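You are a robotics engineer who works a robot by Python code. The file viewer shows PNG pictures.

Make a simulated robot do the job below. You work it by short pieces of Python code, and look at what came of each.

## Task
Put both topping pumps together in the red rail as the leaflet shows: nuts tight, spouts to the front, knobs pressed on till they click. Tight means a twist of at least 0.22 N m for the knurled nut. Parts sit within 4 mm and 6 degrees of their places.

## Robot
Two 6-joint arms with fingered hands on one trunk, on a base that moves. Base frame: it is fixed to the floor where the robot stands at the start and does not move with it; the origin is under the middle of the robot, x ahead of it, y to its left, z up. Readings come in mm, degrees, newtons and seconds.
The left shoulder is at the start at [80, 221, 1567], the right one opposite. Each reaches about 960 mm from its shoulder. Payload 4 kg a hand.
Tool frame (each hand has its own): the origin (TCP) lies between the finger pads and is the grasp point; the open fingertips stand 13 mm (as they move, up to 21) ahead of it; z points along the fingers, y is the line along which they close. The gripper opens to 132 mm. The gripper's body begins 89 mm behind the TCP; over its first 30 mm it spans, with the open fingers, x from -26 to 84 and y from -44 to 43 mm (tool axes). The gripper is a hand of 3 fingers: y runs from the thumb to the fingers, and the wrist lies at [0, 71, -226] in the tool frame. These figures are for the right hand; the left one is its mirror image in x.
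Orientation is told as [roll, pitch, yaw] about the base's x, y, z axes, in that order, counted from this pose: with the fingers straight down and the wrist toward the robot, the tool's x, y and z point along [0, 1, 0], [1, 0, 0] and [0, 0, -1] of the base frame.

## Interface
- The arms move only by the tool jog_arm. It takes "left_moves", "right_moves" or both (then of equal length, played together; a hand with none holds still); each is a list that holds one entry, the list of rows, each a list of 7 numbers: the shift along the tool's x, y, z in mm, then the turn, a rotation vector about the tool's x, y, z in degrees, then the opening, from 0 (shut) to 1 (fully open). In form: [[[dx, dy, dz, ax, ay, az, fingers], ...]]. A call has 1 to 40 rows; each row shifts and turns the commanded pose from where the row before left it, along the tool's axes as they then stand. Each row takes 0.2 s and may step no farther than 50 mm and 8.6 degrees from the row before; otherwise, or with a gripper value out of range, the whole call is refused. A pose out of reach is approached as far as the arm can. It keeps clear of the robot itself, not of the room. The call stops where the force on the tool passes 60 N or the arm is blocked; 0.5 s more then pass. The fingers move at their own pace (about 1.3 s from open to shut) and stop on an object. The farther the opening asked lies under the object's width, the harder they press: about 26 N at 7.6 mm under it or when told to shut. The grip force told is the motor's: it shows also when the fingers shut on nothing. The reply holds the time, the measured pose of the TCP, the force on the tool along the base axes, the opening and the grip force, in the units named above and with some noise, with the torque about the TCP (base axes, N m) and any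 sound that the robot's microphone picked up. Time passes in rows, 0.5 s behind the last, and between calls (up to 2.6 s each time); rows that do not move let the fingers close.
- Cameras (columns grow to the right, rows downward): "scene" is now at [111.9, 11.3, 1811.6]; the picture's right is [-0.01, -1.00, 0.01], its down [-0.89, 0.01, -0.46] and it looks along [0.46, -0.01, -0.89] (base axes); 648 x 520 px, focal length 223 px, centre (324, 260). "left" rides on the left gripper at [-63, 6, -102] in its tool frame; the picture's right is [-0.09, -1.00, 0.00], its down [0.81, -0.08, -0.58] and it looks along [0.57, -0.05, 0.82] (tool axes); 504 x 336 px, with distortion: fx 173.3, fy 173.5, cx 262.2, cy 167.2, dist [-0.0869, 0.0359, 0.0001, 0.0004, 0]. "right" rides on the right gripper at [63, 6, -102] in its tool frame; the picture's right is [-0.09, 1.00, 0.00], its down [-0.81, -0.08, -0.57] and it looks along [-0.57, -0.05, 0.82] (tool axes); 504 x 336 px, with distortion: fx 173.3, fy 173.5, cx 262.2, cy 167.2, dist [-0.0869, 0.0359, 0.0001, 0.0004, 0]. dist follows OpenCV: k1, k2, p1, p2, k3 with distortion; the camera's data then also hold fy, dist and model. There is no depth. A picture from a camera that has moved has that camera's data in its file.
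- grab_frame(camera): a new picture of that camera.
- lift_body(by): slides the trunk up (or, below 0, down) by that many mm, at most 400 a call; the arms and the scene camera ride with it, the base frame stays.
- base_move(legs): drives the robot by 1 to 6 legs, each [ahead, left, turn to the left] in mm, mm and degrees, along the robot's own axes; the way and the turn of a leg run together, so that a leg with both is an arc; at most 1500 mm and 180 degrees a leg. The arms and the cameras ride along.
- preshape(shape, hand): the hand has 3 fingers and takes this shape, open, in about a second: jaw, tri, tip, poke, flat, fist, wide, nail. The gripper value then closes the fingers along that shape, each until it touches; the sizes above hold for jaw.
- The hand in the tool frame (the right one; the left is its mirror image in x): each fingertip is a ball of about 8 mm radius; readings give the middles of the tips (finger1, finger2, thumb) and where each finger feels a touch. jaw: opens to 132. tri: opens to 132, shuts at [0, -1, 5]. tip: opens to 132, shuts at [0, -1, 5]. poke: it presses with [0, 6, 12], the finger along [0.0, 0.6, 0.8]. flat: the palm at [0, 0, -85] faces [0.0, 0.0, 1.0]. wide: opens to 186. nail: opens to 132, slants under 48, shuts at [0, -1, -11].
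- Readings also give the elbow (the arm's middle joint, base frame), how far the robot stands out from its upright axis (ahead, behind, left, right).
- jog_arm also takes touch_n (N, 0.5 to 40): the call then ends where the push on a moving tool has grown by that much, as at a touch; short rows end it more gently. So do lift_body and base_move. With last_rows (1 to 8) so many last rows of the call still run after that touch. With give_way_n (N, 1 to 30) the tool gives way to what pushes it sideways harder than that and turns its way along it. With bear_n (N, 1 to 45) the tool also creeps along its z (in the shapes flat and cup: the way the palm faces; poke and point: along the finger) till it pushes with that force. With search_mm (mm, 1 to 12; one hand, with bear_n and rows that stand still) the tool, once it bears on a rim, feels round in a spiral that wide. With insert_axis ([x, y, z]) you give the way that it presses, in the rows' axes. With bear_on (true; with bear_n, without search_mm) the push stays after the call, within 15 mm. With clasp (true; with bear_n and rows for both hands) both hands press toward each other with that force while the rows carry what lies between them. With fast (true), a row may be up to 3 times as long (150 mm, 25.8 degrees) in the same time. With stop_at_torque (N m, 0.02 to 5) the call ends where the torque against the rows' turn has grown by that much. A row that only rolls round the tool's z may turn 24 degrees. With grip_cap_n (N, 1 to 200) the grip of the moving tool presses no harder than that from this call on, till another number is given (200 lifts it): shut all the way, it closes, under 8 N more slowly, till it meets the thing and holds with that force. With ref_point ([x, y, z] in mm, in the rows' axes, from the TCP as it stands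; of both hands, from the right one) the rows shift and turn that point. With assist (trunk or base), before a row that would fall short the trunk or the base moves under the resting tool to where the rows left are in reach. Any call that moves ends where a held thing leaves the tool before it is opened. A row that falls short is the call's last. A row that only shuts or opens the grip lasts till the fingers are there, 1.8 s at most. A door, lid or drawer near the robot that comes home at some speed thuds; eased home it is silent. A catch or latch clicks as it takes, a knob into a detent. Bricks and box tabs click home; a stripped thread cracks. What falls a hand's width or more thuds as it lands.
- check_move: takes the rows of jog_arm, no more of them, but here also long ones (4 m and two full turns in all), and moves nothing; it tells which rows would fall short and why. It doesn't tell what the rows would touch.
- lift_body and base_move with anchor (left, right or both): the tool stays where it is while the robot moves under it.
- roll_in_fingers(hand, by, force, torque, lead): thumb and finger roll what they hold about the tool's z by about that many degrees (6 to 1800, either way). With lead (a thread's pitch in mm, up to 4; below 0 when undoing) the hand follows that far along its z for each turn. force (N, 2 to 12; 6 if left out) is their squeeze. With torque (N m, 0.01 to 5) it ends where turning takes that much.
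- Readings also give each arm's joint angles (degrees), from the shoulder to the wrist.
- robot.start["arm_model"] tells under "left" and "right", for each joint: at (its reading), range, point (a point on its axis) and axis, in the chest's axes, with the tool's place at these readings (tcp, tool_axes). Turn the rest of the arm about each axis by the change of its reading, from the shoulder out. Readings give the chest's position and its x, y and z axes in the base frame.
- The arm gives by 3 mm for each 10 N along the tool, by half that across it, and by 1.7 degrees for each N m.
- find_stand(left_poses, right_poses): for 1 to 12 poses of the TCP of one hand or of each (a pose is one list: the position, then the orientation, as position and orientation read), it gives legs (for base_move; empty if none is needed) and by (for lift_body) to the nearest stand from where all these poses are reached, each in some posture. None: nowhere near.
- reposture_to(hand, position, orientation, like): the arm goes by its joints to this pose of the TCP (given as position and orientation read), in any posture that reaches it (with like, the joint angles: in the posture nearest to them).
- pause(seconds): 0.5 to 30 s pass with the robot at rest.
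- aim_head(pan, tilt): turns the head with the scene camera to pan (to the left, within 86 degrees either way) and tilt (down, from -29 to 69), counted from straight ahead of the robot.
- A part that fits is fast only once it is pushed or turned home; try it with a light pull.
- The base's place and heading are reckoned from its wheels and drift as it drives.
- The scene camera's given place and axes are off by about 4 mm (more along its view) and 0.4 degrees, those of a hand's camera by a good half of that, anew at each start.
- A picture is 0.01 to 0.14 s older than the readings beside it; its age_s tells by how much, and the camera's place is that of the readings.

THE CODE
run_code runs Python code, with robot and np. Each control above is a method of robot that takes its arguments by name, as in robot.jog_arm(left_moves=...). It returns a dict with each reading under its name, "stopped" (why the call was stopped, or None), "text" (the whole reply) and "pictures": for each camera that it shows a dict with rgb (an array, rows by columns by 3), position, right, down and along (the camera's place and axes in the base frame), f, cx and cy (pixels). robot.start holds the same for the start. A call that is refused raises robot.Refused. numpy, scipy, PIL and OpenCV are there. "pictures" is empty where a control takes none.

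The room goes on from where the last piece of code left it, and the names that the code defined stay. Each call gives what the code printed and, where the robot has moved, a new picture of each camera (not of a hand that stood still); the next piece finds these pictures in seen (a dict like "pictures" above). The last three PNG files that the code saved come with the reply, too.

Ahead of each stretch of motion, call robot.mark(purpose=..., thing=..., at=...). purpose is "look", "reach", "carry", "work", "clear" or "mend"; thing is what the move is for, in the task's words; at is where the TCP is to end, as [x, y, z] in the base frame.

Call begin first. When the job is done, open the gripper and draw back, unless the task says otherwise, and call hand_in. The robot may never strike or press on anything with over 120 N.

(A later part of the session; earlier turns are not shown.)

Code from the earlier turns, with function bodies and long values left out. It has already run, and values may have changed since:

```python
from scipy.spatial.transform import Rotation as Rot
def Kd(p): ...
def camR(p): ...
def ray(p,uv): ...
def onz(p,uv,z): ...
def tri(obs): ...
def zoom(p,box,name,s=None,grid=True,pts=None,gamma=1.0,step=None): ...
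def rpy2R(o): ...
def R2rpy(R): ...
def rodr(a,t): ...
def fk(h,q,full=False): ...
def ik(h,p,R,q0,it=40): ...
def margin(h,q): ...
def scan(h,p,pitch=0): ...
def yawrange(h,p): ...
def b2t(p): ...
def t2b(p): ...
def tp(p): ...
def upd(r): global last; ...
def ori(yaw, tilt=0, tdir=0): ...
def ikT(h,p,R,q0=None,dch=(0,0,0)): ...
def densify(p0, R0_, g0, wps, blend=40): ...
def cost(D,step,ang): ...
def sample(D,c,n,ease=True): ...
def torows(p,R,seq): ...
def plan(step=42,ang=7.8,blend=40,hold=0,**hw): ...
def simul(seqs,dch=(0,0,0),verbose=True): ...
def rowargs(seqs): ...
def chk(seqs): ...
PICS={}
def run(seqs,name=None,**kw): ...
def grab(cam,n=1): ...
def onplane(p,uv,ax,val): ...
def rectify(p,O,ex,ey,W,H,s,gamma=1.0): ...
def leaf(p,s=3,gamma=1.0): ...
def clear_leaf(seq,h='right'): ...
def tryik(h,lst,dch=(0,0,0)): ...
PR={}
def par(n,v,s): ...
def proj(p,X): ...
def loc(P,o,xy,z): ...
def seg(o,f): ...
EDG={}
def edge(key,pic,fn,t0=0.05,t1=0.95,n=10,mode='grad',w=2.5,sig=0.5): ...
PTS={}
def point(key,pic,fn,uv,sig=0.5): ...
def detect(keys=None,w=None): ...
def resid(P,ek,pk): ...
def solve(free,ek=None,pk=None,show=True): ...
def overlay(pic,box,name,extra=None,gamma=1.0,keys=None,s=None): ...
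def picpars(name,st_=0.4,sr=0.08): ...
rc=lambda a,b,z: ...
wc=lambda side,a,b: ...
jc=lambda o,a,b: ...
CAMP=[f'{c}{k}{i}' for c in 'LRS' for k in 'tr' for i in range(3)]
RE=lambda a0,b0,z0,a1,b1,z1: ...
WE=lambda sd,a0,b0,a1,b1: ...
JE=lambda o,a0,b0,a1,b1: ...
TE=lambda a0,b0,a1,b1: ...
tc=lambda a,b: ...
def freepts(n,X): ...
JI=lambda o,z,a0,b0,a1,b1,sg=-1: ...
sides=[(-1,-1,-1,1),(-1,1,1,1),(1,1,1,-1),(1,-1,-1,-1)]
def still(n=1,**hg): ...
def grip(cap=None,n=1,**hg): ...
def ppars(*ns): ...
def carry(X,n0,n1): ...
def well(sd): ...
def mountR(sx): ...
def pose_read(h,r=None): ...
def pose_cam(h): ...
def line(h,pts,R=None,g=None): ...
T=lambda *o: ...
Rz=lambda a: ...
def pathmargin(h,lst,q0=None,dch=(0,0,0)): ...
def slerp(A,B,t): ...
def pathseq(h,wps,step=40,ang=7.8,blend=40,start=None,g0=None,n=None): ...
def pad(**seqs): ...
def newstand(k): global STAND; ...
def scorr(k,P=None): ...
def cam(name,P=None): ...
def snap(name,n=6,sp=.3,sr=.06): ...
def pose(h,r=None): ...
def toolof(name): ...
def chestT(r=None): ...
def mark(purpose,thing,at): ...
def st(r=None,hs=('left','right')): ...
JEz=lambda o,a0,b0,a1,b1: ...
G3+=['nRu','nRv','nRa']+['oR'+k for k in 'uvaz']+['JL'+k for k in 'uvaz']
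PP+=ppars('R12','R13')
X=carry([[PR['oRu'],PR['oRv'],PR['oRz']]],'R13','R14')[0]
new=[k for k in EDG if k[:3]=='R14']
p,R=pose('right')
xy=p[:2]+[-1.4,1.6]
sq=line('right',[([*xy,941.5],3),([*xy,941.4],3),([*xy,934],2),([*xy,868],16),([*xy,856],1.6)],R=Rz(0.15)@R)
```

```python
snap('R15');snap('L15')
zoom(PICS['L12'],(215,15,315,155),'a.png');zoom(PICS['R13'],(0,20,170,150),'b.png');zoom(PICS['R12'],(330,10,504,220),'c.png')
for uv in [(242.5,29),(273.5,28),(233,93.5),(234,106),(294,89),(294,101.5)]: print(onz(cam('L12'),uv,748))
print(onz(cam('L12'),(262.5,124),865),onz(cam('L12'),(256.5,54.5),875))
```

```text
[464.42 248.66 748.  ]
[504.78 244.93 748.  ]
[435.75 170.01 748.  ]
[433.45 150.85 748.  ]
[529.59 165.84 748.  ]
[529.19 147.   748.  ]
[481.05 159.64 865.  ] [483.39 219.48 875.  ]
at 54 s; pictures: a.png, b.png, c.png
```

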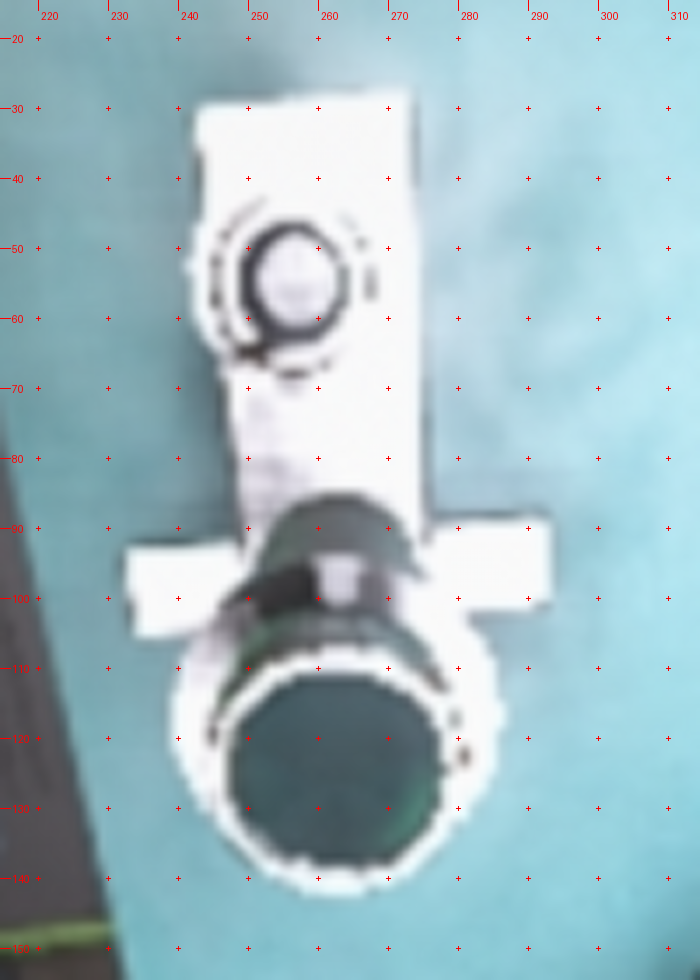

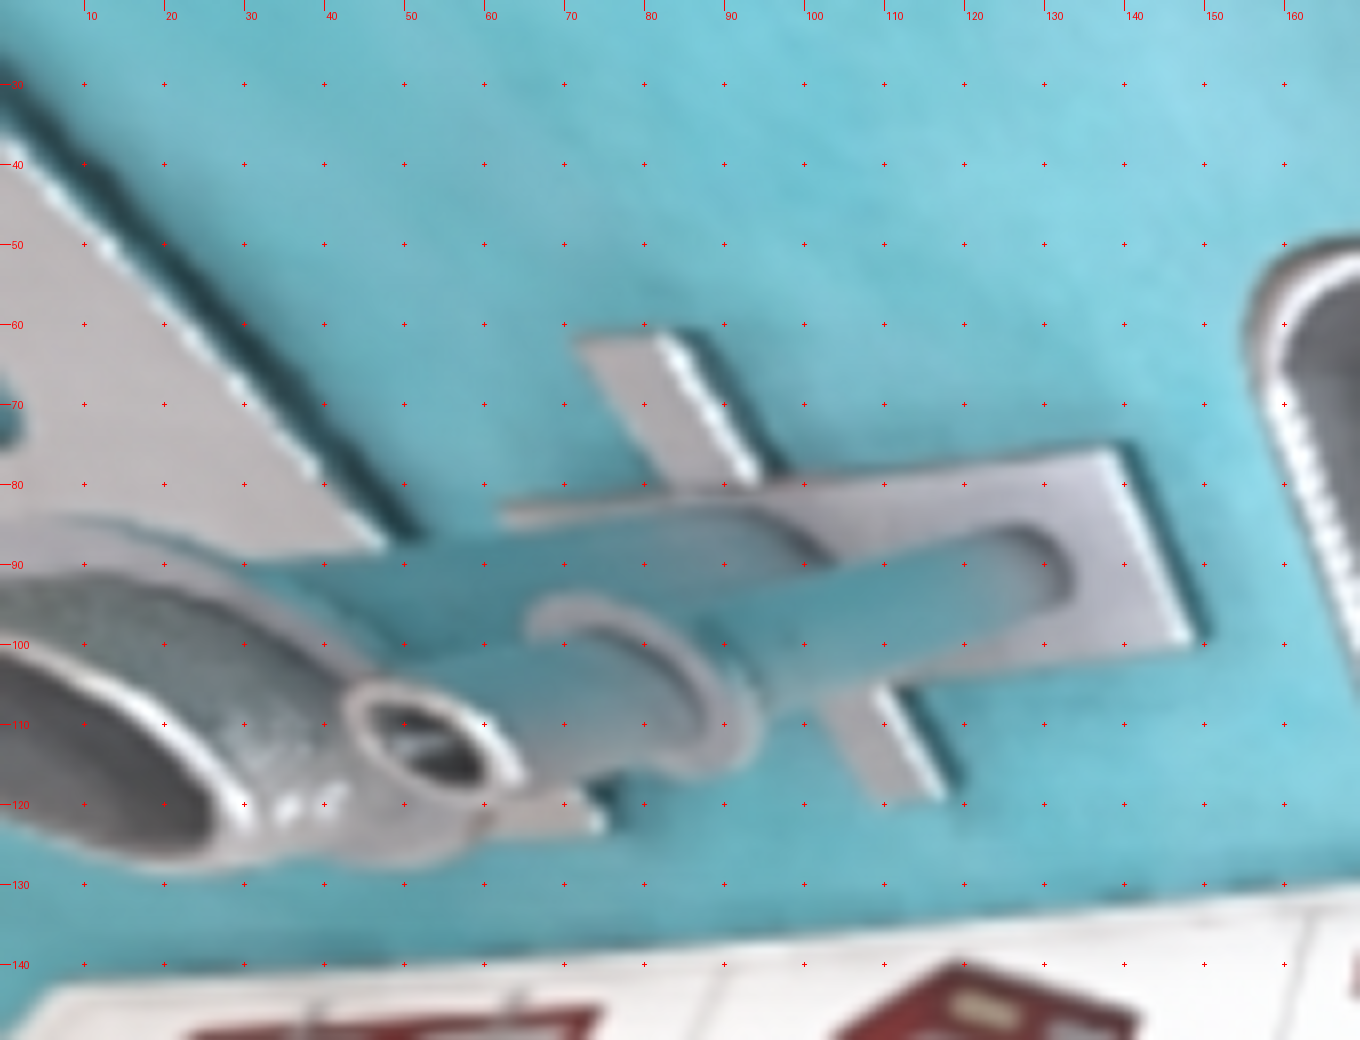

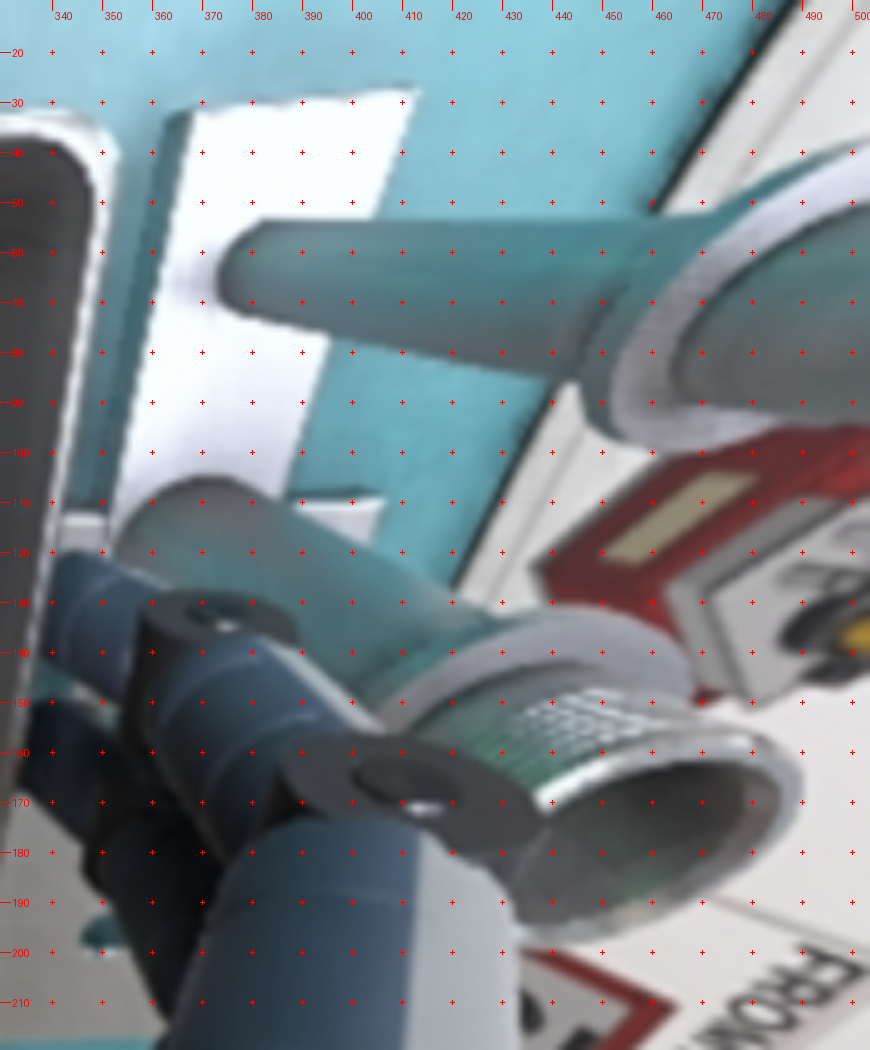

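```python
def circ(o,f):
    # f(P)->(x,y,z,r); t in turns, counted from the object's x axis
    def fn(P,t):
        x,y,z,r=f(P);a=2*np.pi*np.asarray(t);return loc(P,o,np.c_[x+r*np.cos(a),y+r*np.sin(a)],z)
    return fn
for n,v,s in [('bRu',616,10),('bRv',-464,10),('bRa',90,5),('bLu',481,10),('bLv',159.6,10),('bLa',87.7,5),('bx0',50,5),('bx1',86,5),('bw',20,3),('bc',47,4),('bcw',9,3),('bz',748,4),('btz',865,5),('bri',15.5,2),('bro',18.5,2),('rix',60,2),('riz',875,5),('rri',6,2),('rro',9,2),('bfz',846,5),('bfr',24,3)]: par(n,v,s)
BP=lambda o,x,y:(lambda P:loc(P,o,[x(P),y(P)],P['bz']))
x1=lambda P:P['bx1'];x0=lambda P:-P['bx0'];wp=lambda P:P['bw'];wm=lambda P:-P['bw'];cp=lambda P:P['bc'];cm=lambda P:-P['bc'];kp=lambda P:P['bcw'];km=lambda P:-P['bcw']
BT=lambda o:(lambda P:loc(P,o,[0,0],P['btz']));RT=lambda o:(lambda P:loc(P,o,[P['rix'],0],P['riz']))
B0=[('R13','bR',x1,wp,(138.3,75.5)),('R13','bR',x1,wm,(148.3,100)),('R13','bR',x0,wp,(62,82)),('R13','bR',kp,cp,(83,61)),('R13','bR',km,cp,(71,62)),('R13','bR',kp,cm,(118,119.5)),('R13','bR',km,cm,(109,120.3)),
 ('R12','bR',x1,wp,(368.5,31.5)),('R12','bR',x1,wm,(413.3,27.5)),('R12','bR',kp,cm,(406.3,109.3)),
 ('L12','bL',x1,wp,(242.7,29.5)),('L12','bL',x1,wm,(273,27.5)),('L12','bL',kp,cp,(232.7,93)),('L12','bL',km,cp,(234,105.2)),('L12','bL',kp,cm,(293,88.7)),('L12','bL',km,cm,(293,101.5)),
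 ('R5','bR',x0,wm,(239,178.5)),('R5','bR',x1,wm,(307,174.5))]
for i,(pic,o,x,y,uv) in enumerate(B0): point(f'b{i}',pic,BP(o,x,y),uv,0.7)
point('bt1','R13',RT('bR'),(53.3,112.7));point('bt2','R5',RT('bR'),(307,220.3));point('bt3','L12',RT('bL'),(256.5,54.8));point('bt4','R5',BT('bR'),(261.5,217));point('bt5','L12',BT('bL'),(262.3,124.5));point('bt6','R11',BT('bR'),(239,230));point('bt7','R11',RT('bR'),(287.7,235.7));point('bt8','S11',BT('bL'),(297.3,319.3),1.0)
BG=['bRu','bRv','bRa','bLu','bLv','bLa','bx0','bx1','bw','bc','bcw','bz','btz','rix','riz']
bk=[k for k in PTS if k[0]=='b']
solve(BG,[],bk)
CI=lambda o:circ(o,lambda P:(0,0,P['btz'],P['bri']));CO=lambda o:circ(o,lambda P:(0,0,P['btz'],P['bro']));RI=lambda o:circ(o,lambda P:(P['rix'],0,P['riz'],P['rri']));RO=lambda o:circ(o,lambda P:(P['rix'],0,P['riz'],P['rro']));CF=lambda o:circ(o,lambda P:(0,0,P['bfz'],P['bfr']))
edge('L12_ci','L12',CI('bL'),0,.95,20,w=2);edge('R5_ci','R5',CI('bR'),0,.95,16,w=1.5);edge('R11_ci','R11',CI('bR'),0,.95,16,w=1.5);edge('R12_ci','R12',CI('bR'),-.35,.1,12,w=2.5);edge('R14_ci','R14',CI('bR'),-.3,.3,12,w=2.5);edge('R13_ci','R13',CI('bR'),-.25,.2,10,w=2.5)
edge('R13_ri','R13',RI('bR'),0,.92,12,w=1.5);edge('R14_ri','R14',RI('bR'),0,.92,12,w=1.5);edge('R13_ro','R13',RO('bR'),0,.92,12,w=1.2)
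edge('L12_co','L12',CO('bL'),.4,.6,6,w=2);edge('R12_co','R12',CO('bR'),-.45,-.1,8,w=2);edge('L12_cf','L12',CF('bL'),.2,.3,4,w=2);edge('L12_cf2','L12',CF('bL'),.7,.8,4,w=2);edge('R12_cf','R12',CF('bR'),-.2,.05,8,w=2.5)
bek=[k for k in EDG if k[-3:] in ('_ci','_ri','_ro','_co','_cf','cf2')]
BG+=['bri','bro','rri','rro','bfz','bfr'];PP+=ppars('L12','R14');G3+=['pR'+k for k in 'uvaz']
PTS.pop('bt4');PTS.pop('bt5');PTS.pop('bt6');bk=[k for k in PTS if k[0]=='b']
for it in range(2): detect(bek);solve(BG,bek,bk,show=False)
detect(bek);solve(G3+BG+CAMP+PP)
def bodywire(o,dz=0):
    P=PR;t=np.linspace(0,1,40)
    pl=[[P['bx1'],P['bw']],[P['bx1'],-P['bw']],[P['bcw'],-P['bw']],[P['bcw'],-P['bc']],[-P['bcw'],-P['bc']],[-P['bcw'],-P['bw']],[-P['bx0'],-P['bw']],[-P['bx0'],P['bw']],[-P['bcw'],P['bw']],[-P['bcw'],P['bc']],[P['bcw'],P['bc']],[P['bcw'],P['bw']],[P['bx1'],P['bw']]]
    return [X+[0,0,dz] for X in [loc(P,o,pl,P['bz']),CI(o)(P,t),CO(o)(P,t),RI(o)(P,t),RO(o)(P,t),CF(o)(P,t)]]
overlay('L12',(215,15,315,155),'a.png',extra=bodywire('bL'));overlay('R13',(0,20,170,150),'b.png',extra=bodywire('bR'));overlay('R12',(330,10,504,220),'c.png',extra=bodywire('bR'))
```

```text
bRu=615.68±0.33  bRv=-463.87±0.36  bRa=89.52±0.29  bLu=480.86±0.33  bLv=159.55±0.34  bLa=87.54±0.34  bx0=46.71±0.99  bx1=86.38±0.46  bw=20.15±0.33  bc=46.67±0.36  bcw=9.22±0.38  bz=749.20±0.52  btz=865.83±0.66  rix=59.93±0.39  riz=875.22±0.38
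rms px {'b1': 0.71, 'b8': 0.74, 'b10': 0.86}
z0=741.43±1.48  ru=641.87±0.54  rv=-102.64±0.54  ra=-0.27±0.07  rD=88.49±0.16  rW=144.88±0.20  rz=833.90±0.93  wa=73.54±0.15  wb=53.06±0.27  ws=72.91±0.34  jLu=622.26±0.71  jLv=240.73±0.73  jLa=0.05±0.12  jRu=489.40±0.42  jRv=-438.72±0.51  jRa=90.26±0.16  jA=70.96±0.19  jB=50.81±0.14  jz=848.84±0.94  rb=754.05±0.98  tu=406.98±0.66  tv=-101.85±0.68  ta=-0.17±0.07  tW=668.29±1.21  tD=599.09±3.02  lidRhu=565.26±0.79  lidRhv=-592.45±0.72  lidRhz=749.74±1.76  lidRsu=625.65±0.87  lidRsv=-595.00±0.75  lidRsz=750.21±1.85  lidLsu=851.56±4.66  lidLsv=234.41±1.16  lidLsz=746.51±4.64  kLu=622.36±0.71  kLv=241.27±0.76  kLa=0.11±0.13  kRu=490.70±0.49  kRv=-438.85±0.57  kRa=90.33±0.15  s1u=0.47±0.31  s1v=0.89±0.34  s1a=-0.12±0.06  mRu=489.56±0.44  mRv=-451.03±0.52  mRa=90.89±0.20  nRu=488.77±0.56  nRv=-452.23±0.45  nRa=90.43±0.16  oRu=647.53±0.50  oRv=-175.71±0.61  oRa=179.73±0.16  oRz=954.78±0.95  JLu=641.70±0.57  JLv=-31.25±0.62  JLa=-0.26±0.15  JLz=862.85±0.98  pRu=643.02±0.50  pRv=-175.56±0.61  pRa=179.60±0.17  pRz=942.67±0.95  bRu=615.86±0.55  bRv=-464.62±0.55  bRa=90.24±0.19  bLu=480.01±0.82  bLv=159.47±0.74  bLa=87.62±0.29  bx0=47.54±0.96  bx1=87.23±0.44  bw=20.04±0.33  bc=46.55±0.37  bcw=9.41±0.37  bz=749.85±1.14  btz=866.70±0.96  rix=60.27±0.32  riz=875.88±0.96  bri=15.06±0.09  bro=17.85±0.23  rri=5.67±0.11  rro=8.94±0.25  bfz=844.30±1.03  bfr=25.55±0.17  Lt0=-0.21±0.73  Lt1=1.41±0.73  Lt2=-1.50±0.86  Lr0=0.35±0.07  Lr1=-0.35±0.07  Lr2=0.01±0.08  Rt0=0.49±0.57  Rt1=2.28±0.62  Rt2=-1.63±0.76  Rr0=0.16±0.06  Rr1=-0.01±0.07  Rr2=-0.22±0.06  St0=-3.11±2.67  St1=1.87±3.05  St2=7.27±1.59  Sr0=0.07±0.17  Sr1=0.32±0.14  Sr2=0.07±0.08
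rms px {'L2_bt': 0.62, 'R5_br': 0.59, 'L7_j3': 0.51, 'R6_j2': 0.92, 'L7_lt': 0.63, 'L8_wf': 0.5, 'R11_j0': 1.35, 'R11_j1': 1.25, 'R11_j2': 0.73, 'R11_j3': 1.31, 'R10_j1': 1.14, 'R11_w2': 0.84, 'R13_j1': 1.27, 'R13_j3': 0.6, 'R14_j1': 0.57, 'R13_ro': 0.58, 'R12_cf': 0.74, 't1': 0.91, 't2': 0.76, 't3': 0.54, 'b1': 0.76, 'b2': 0.93}
at 54 s; pictures: a.png, b.png, c.png
```

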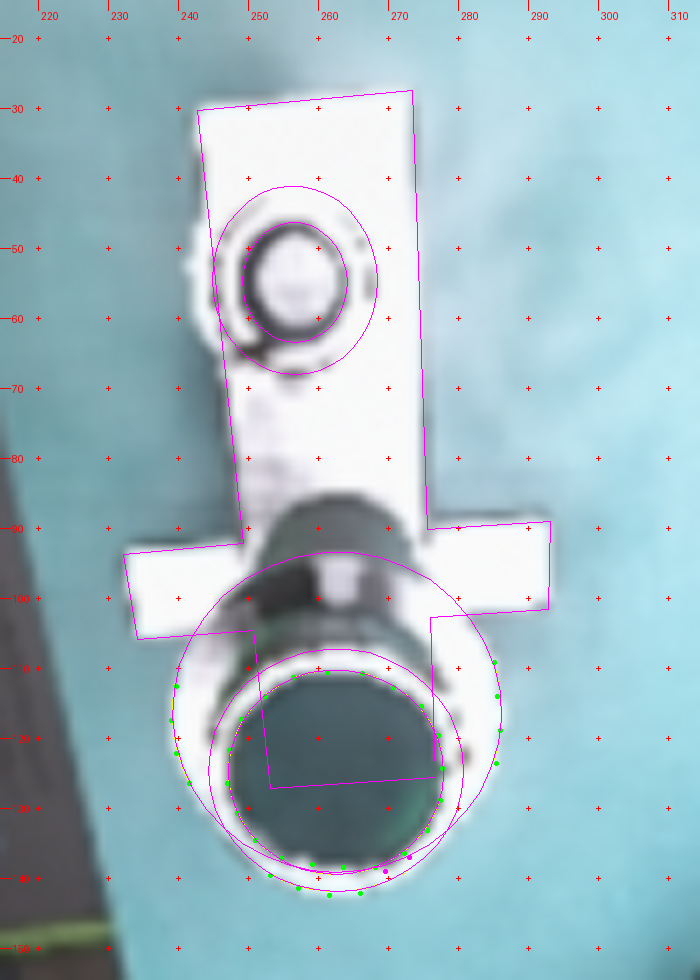

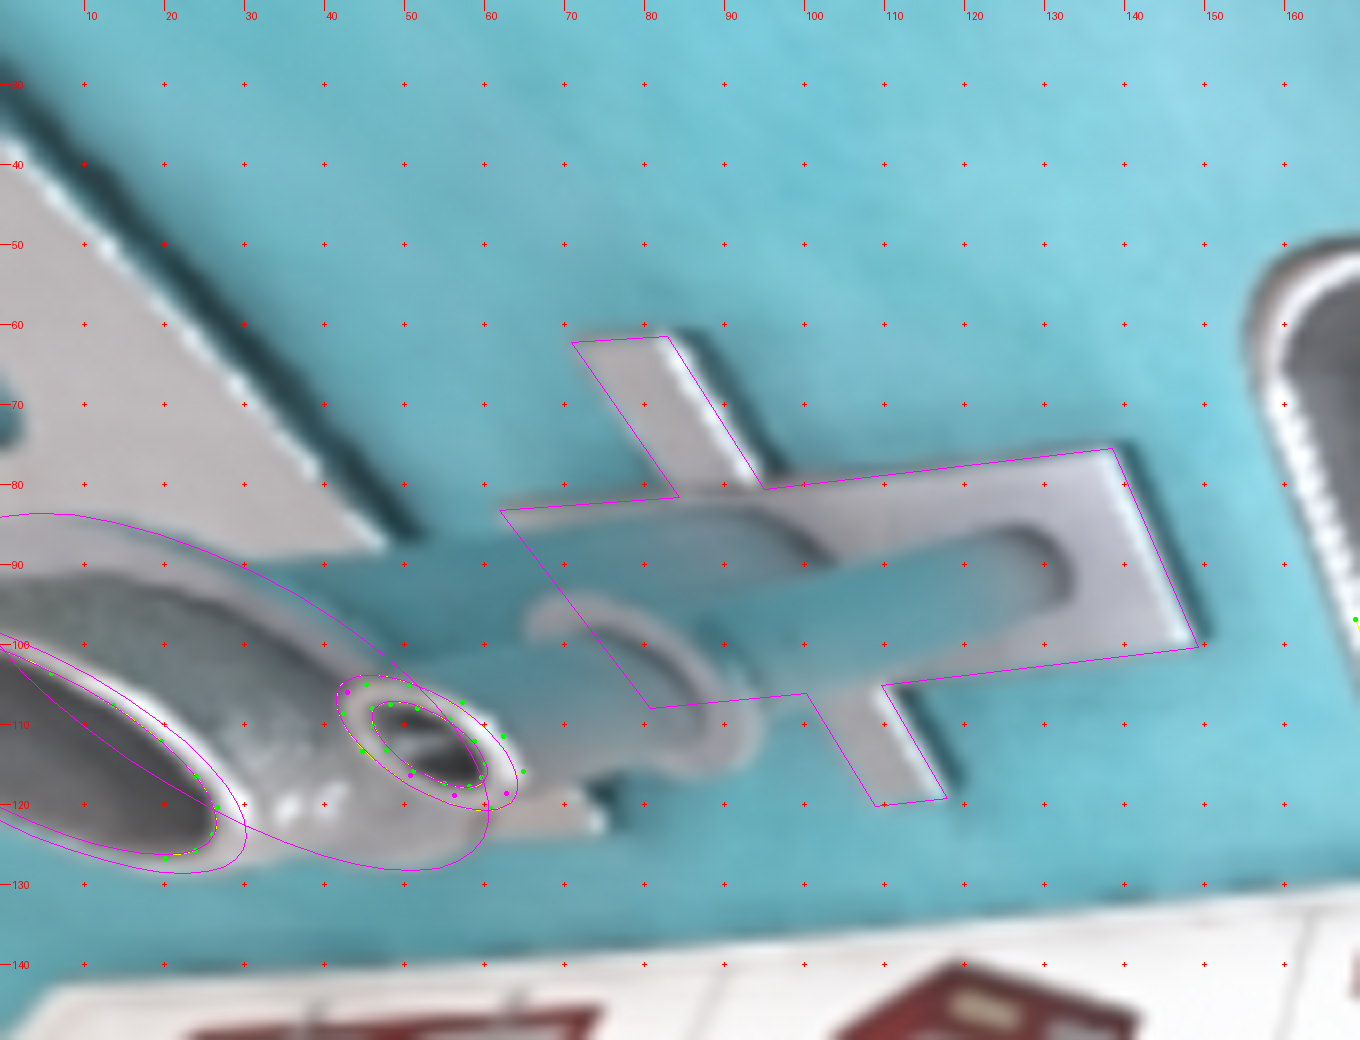

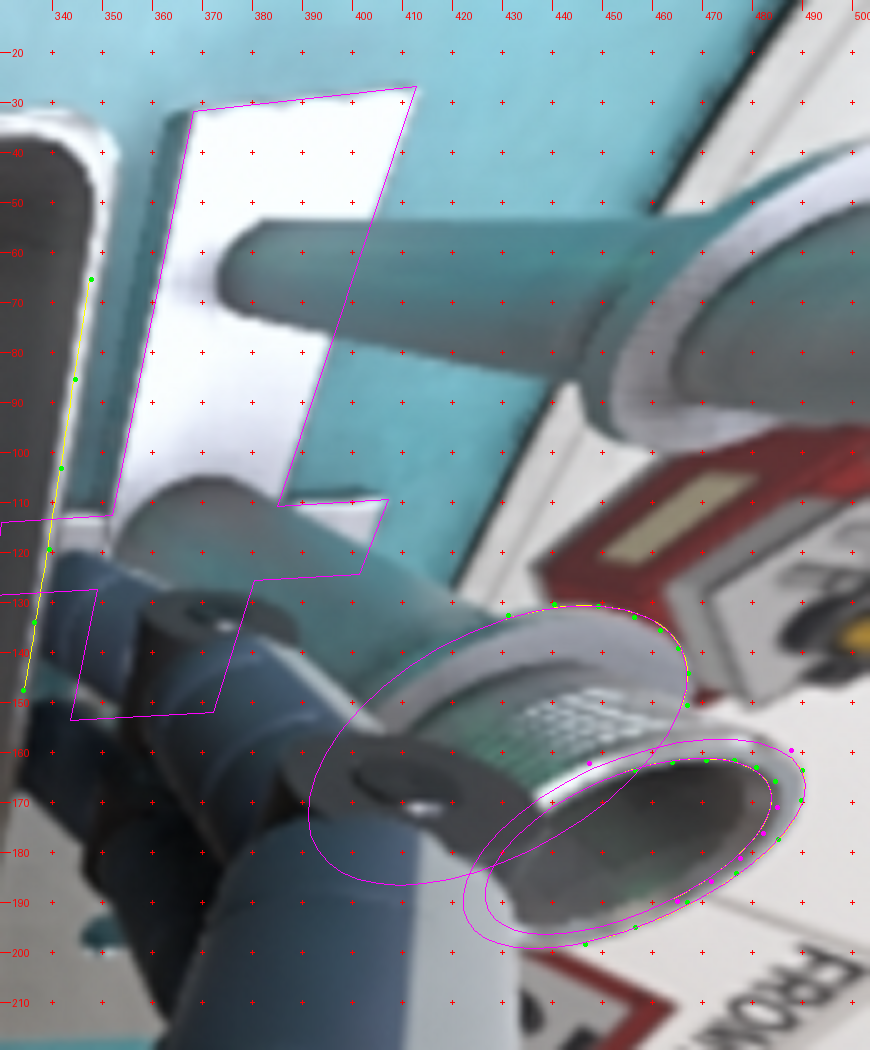

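```python
pr,Rr=pose('right');pl,Rl=pose('left')
gR=np.array([PR['bRu'],PR['bRv'],861.]);gL=np.array([PR['bLu'],PR['bLv'],861.])
RgR=ori(25);RgL=ori(-193)
gR-=RgR[:,1]*1.3;gL-=RgL[:,1]*1.3
sr=[(pr,Rr,0.88)]+pathseq('right',[(pr+[0,0,58],Rr,0.88),([*gR[:2],918],RgR,0.5),(gR,RgR,0.48)],g0=0.88,blend=30)
sl=[(pl,Rl,0.55)]*(len(sr)-6)+pathseq('left',[(gL,RgL,0.48)],n=6)
sq=pad(left=sl+[sl[-1]],right=sr+[sr[-1]]);print(simul(sq))
mark('reach','pump bodies',gR);r=run(sq);print(gL,gR)
```

```text
left rows 15 min margin 12.8 at 0 [-27, -28, 0, 113, -13, -47, -159] max err 0.0 end [-28, -25, 0, 101, -16, -37, -156]
right rows 15 min margin 10.7 at 10 [28, 19, 0, 64, -35, -104, -61] max err 0.0 end [31, 28, 0, 41, -32, -93, -50]
True
left p [481.4 158.5 861.1] rpy [ -0.1   0.2 167. ] F [-0.8 -0.1 -0.4] T [-0.    0.03 -0.01] w 63.3 gf 0.0 q [-32, -26, 0, 101, -21, -38, -149] touch None
right p [ 614.9 -465.5  860.3] rpy [-0.   0.2 25. ] F [-0.8  0.1  0. ] T [-0.    0.02  0.04] w 63.0 gf 0.0 q [32, 26, 0, 43, -32, -93, -52] touch None
t 58.9 stopped None chest z 1568.6
[481.28 159.18 861.  ] [ 614.68 -465.17  861.  ]
at 59 s; pictures: scene, right, left
```

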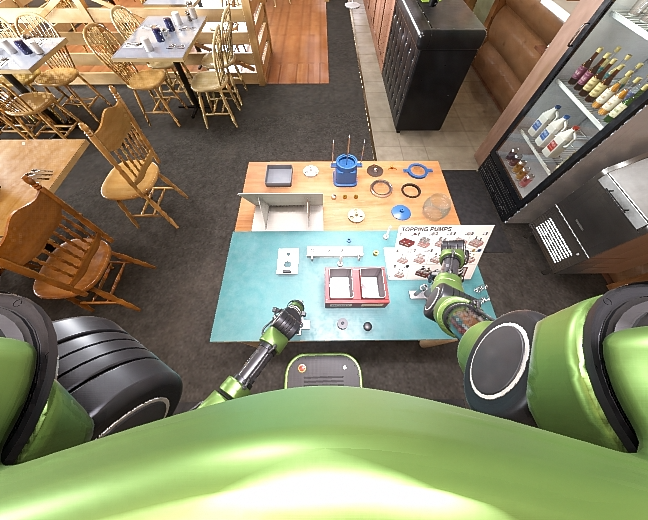

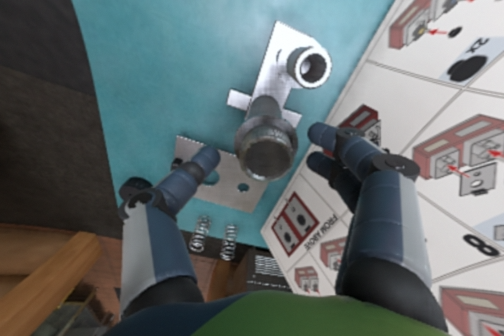

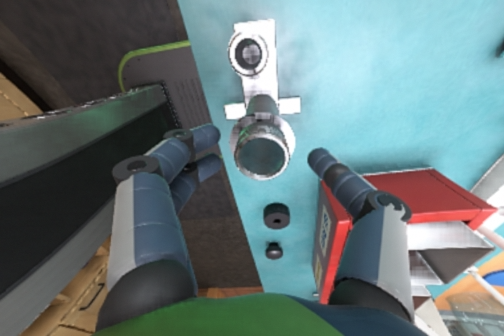

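```python
snap('R16');snap('L16');snap('S16')
r=grip(cap=28,left=0,right=0)
snap('R17');snap('L17')
def PE(o,a,b): return seg(o,lambda P:([a[0](P),a[1](P),P['bz']],[b[0](P),b[1](P),P['bz']]))
def bodyedges(pic,o):
    edge(pic+'_ci',pic,CI(o),-.3,.3,14,w=2.5);edge(pic+'_ri',pic,RI(o),0,.92,12,w=2.5)
    edge(pic+'_e1',pic,PE(o,(x1,wp),(x1,wm)),.1,.9,6,w=2.5);edge(pic+'_e2',pic,PE(o,(kp,cp),(km,cp)),.15,.85,4,w=2.5);edge(pic+'_e3',pic,PE(o,(kp,cp),(kp,wp)),.1,.7,4,w=2.5)
    return [pic+s for s in ('_ci','_ri','_e1','_e2','_e3')]
new=bodyedges('R16','bR')+bodyedges('L16','bL')
for it in range(2): detect(new);solve(['bRu','bRv','bRa','bLu','bLv','bLa','btz','riz','bri','rri'],new+bek,bk,show=it==1)
overlay('R17',(190,10,370,200),'a.png',extra=bodywire('bR'));overlay('L17',(180,10,360,200),'b.png',extra=bodywire('bL'))
```

```text
left p [481.  158.2 860.3] rpy [ -0.3  -0.4 166.9] F [-0.6  0.4  0.1] T [0.06 0.31 0.  ] w 31.9 gf 26.1 q [-32, -26, 0, 101, -20, -38, -150] touch [[-8.0, 26.5, 14.7], [7.6, 23.6, 14.1], [-2.6, -15.5, 3.1]]
right p [ 613.4 -464.6  859.8] rpy [ 0.  -0.4 24.9] F [0.5 0.2 0.5] T [ 0.15 -0.29 -0.06] w 30.3 gf 25.7 q [32, 26, 0, 44, -32, -93, -52] touch [[7.4, 23.2, 14.2], [-8.0, 25.0, 14.0], [1.2, -16.5, 3.6]]
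t 61.6 stopped None chest z 1568.6
left tips [[-12.3, 26.8, 5.8], [11.6, 24.4, 6.5], [-0.4, -21.0, 2.1]]
right tips [[11.8, 23.9, 6.2], [-11.6, 24.0, 6.3], [0.0, -22.1, 3.1]]
bRu=616.05±0.11  bRv=-464.94±0.07  bRa=90.14±0.13  bLu=480.10±0.10  bLv=160.50±0.07  bLa=87.65±0.12  btz=866.67±0.09  riz=875.71±0.13  bri=15.33±0.07  rri=6.04±0.05
rms px {'R16_ci': 1.17, 'R16_ri': 1.03, 'R16_e1': 0.94, 'R16_e2': 1.45, 'L16_ci': 0.51, 'L16_e1': 0.85, 'L12_ci': 0.83, 'R5_ci': 0.53, 'R14_ri': 0.66, 'R13_ro': 0.57, 'L12_co': 1.11, 'R12_cf': 0.74, 'b1': 0.77, 'b2': 1.0, 'b11': 0.81, 'bt3': 0.94}
at 62 s; pictures: scene, right, left, a.png, b.png
```

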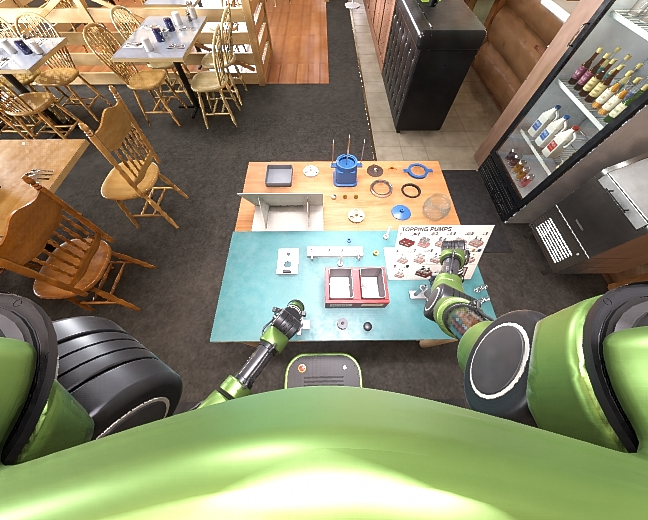

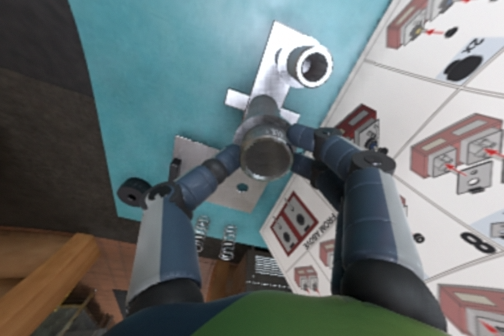

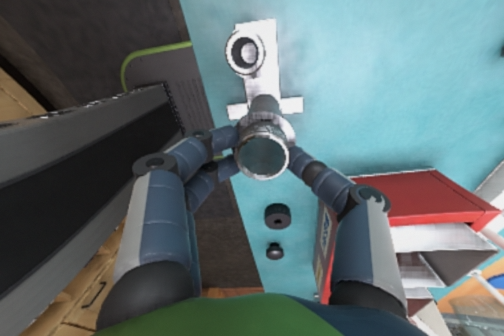

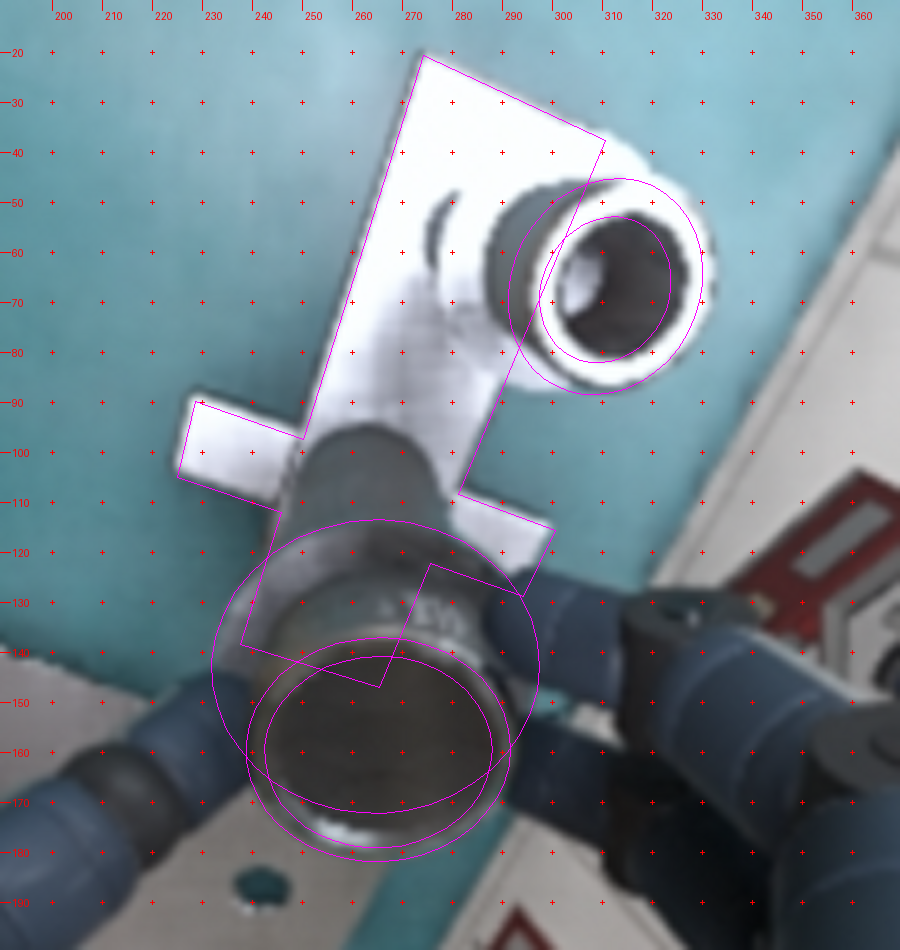

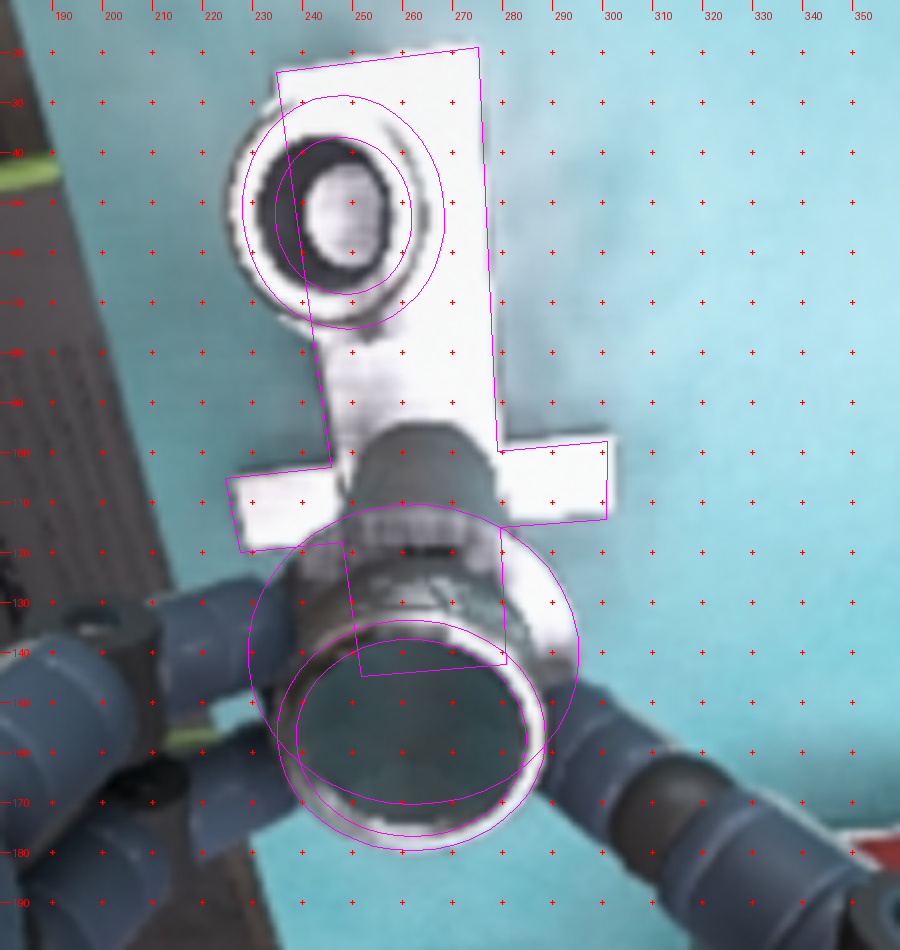

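```python
pl,Rl=pose('left')
dA=PR['JLa']+180-PR['bLa'];Rt=Rz(dA)@Rl
cL=loc(PR,'JL',[(PR['bx1']-PR['bx0'])/2,0],0)[0]
off=Rz(dA)@(np.array([PR['bLu'],PR['bLv'],pl[2]])-pl);tg=cL-off;print(cL,off,R2rpy(Rt))
sl=pathseq('left',[(pl+[2,0,45],Rz(4)@Rl,0),([520,135,975],Rz(35)@Rl,0),([600,50,1000],Rz(70)@Rl,0),([*tg[:2],995],Rt,0)],step=34,blend=35)
sq=pad(left=sl+[sl[-1]]*2)
if simul(sq):
    mark('carry','left pump body',[*tg[:2],877]);r=run(sq)
```

```text
[661.55 -31.34   0.  ] [-2.28 -0.97  0.  ] [  -0.28   -0.4  -100.98]
left rows 17 min margin 4.8 at 14 [-41, 28, 0, 64, -36, -110, -67] max err 0.0 end [-41, 28, 0, 64, -36, -110, -67]
left p [664.6 -29.2 997.8] rpy [   0.2   -0.4 -101.1] F [-0.1 -0.2 -3.4] T [ 0.02 -0.08  0.02] w 29.9 gf 25.8 q [-43, 26, 0, 67, -36, -112, -66] touch [[-10.3, 21.2, 5.0], [8.6, 16.4, 5.0], [-1.8, -14.5, 2.5]]
t 66.1 stopped None chest z 1569.1
at 66 s; pictures: scene, left
```

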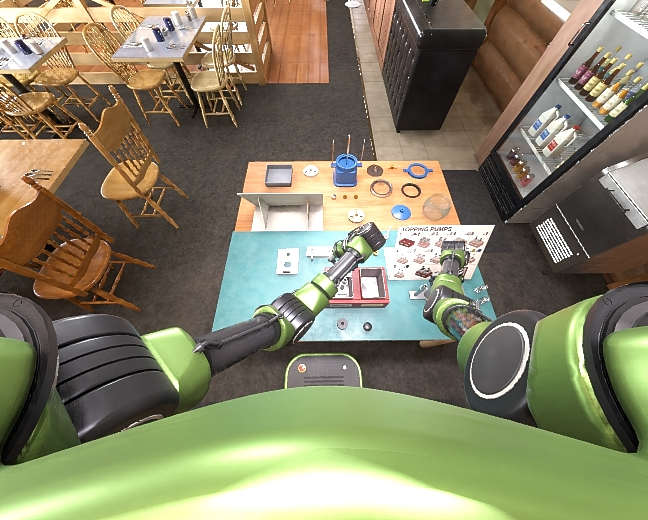

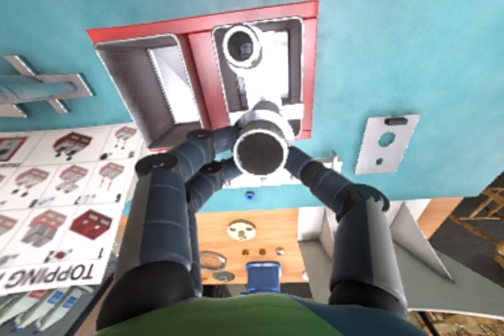

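```python
snap('L18',8);snap('S18');snap('R18')
W=[carry(X,'L17','L18') for X in bodywire('bL')]
overlay('L18',(195,5,335,185),'a.png',extra=W,gamma=2.5);zoom(PICS['L18'],(195,5,335,185),'b.png',gamma=4);zoom(PICS['S18'],(315,225,395,315),'c.png',gamma=2)
```

```text
at 66 s; pictures: a.png, b.png, c.png
```

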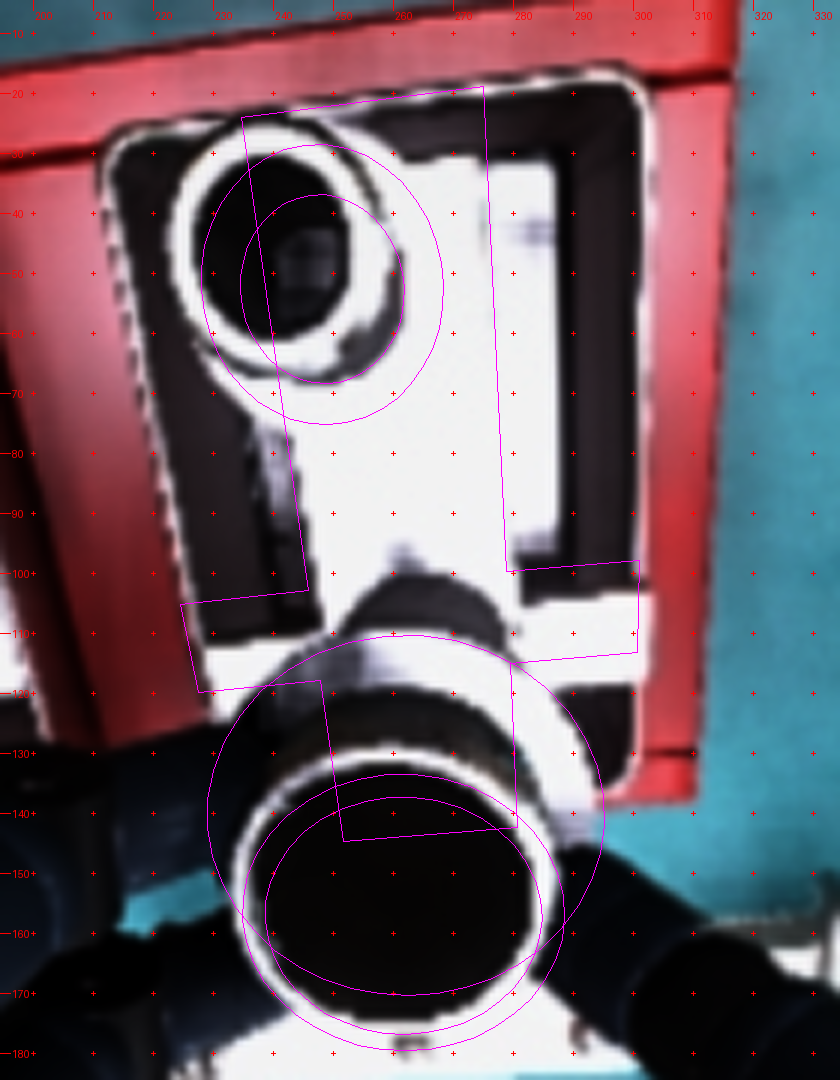

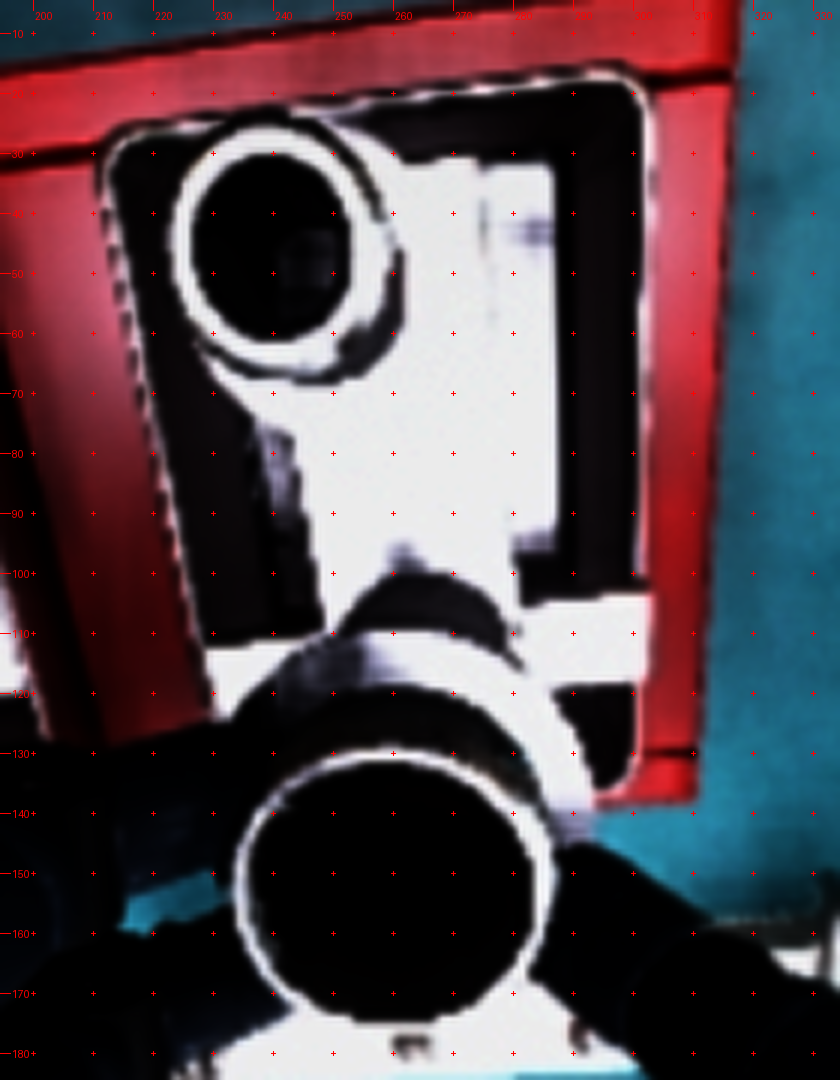

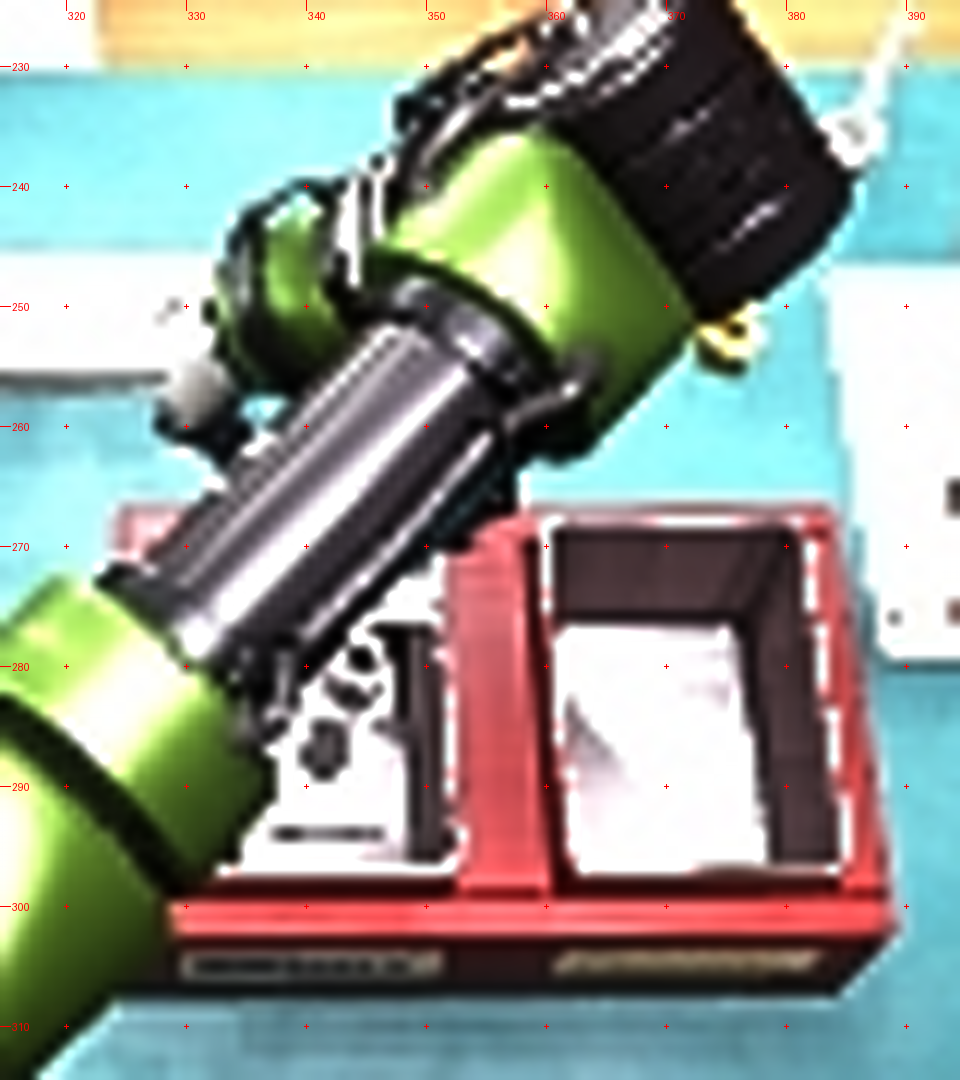

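```python
PIV={}
def objT(P,o):
    R=Rz(P[o+'a'])
    if o in PIV:
        R=R@Rot.from_euler('xy',[P[o+'x'],P[o+'y']],degrees=True).as_matrix()
        return R,np.array([P[o+'u'],P[o+'v'],P[o+'h']])-R@np.array([0,0,PIV[o]])
    return R,np.array([P[o+'u'],P[o+'v'],0])
def loc(P,o,xy,z):
    xy=np.atleast_2d(np.array(xy,float));R,t=objT(P,o)
    return np.c_[xy,np.broadcast_to(z,len(xy))]@R.T+t
def new6(o,u,v,h,a,piv,x=0,y=0,s=(6,6,3,8,8,8)):
    PIV[o]=piv
    for k,val,sg in zip('uvhaxy',(u,v,h,a,x,y),s): par(o+k,val,sg)
    return [o+k for k in 'uvhaxy']
X=carry([[PR['bLu'],PR['bLv'],856]],'L17','L18')[0]
f6=new6('hL',*X,179.7,856,y=4)
for i,(fn,uv) in enumerate([(RT('hL'),(239.5,45.6)),(BT('hL'),(259.3,153)),(BP('hL',kp,cm),(302.8,103.2)),(BP('hL',km,cm),(302.8,118)),(BP('hL',x1,wm),(273.8,30.7)),(BP('hL',kp,wm),(281.5,105.3)),(BP('hL',kp,wp),(248.5,110.5))]): point(f'h{i}','L18',fn,uv,0.8)
hk=[f'h{i}' for i in range(7)];solve(f6,[],hk)
edge('L18_ci','L18',CI('hL'),0,.95,20,w=2);edge('L18_ri','L18',RI('hL'),0,.92,12,w=2)
edge('L18_e1','L18',PE('hL',(kp,cm),(kp,wm)),.1,.85,5,w=2);edge('L18_e2','L18',PE('hL',(km,cm),(km,wm)),.1,.6,4,w=2);edge('L18_e3','L18',PE('hL',(kp,cp),(kp,wp)),.25,.7,4,w=2);edge('L18_e4','L18',PE('hL',(kp,wp),(x1,wp)),.05,.35,5,w=2);edge('L18_e5','L18',PE('hL',(x1,wp),(x1,wm)),.75,.95,3,w=2);edge('L18_e6','L18',PE('hL',(kp,wm),(x1,wm)),.02,.08,2,w=2)
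for k,v in zip('uvaz',[641.6,-175.5,0,863]): par('JR'+k,v,5)
for k,t in {0:(.6,.9),1:(.15,.6),3:(.1,.85)}.items(): edge(f'L18_J{k}','L18',JEz('JL',*sides[k]),*t,mode='ridge',w=2.5)
for k in (0,1,3): edge(f'L18_K{k}','L18',JEz('JR',*sides[k]),*((.15,.85) if k!=1 else (.1,.6)),mode='ridge',w=2.5)
edge('L18_ft','L18',RE(-1,1,'rz',-1,-1,'rz'),.1,.95,mode='red');edge('L18_lt','L18',RE(-1,1,'rz',1,1,'rz'),.1,.95,mode='red')
new=[k for k in EDG if k[:3]=='L18']
for it in range(2): detect(new);solve(f6+ppars('L18')+['JRu','JRv','JRa','JLu','JLv','JLa'],new+[k for k in EDG if '_J' in k and k not in new],hk[2:5],show=it==1)
print([round(PR[k],2) for k in ppars('L18')])
overlay('L18',(85,0,335,185),'a.png',extra=bodywire('hL'),gamma=2)
print('foot centre',loc(PR,'hL',[(PR['bx1']-PR['bx0'])/2,0],741.4))
```

```text
hLu=660.30±0.28  hLv=-31.09±0.40  hLh=991.56±0.95  hLa=182.26±0.42  hLx=-1.56±0.28  hLy=6.40±0.25
rms px {}
hLu=661.12±0.18  hLv=-32.31±0.19  hLh=992.90±0.35  hLa=181.92±0.14  hLx=-1.28±0.13  hLy=5.88±0.09  JRu=644.19±0.26  JRv=-175.06±0.38  JRa=-0.40±0.32  JLu=641.68±0.07  JLv=-31.18±0.09  JLa=-0.26±0.12
rms px {'L18_e2': 0.52, 'L18_e6': 1.04, 'L18_J1': 0.51, 'L18_J3': 0.71, 'h4': 0.87}
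[0.41, -0.86, -0.21, -0.09, -0.13, -0.09]
foot centre [[653.04 -30.03 876.89]]
at 66 s; pictures: a.png
```

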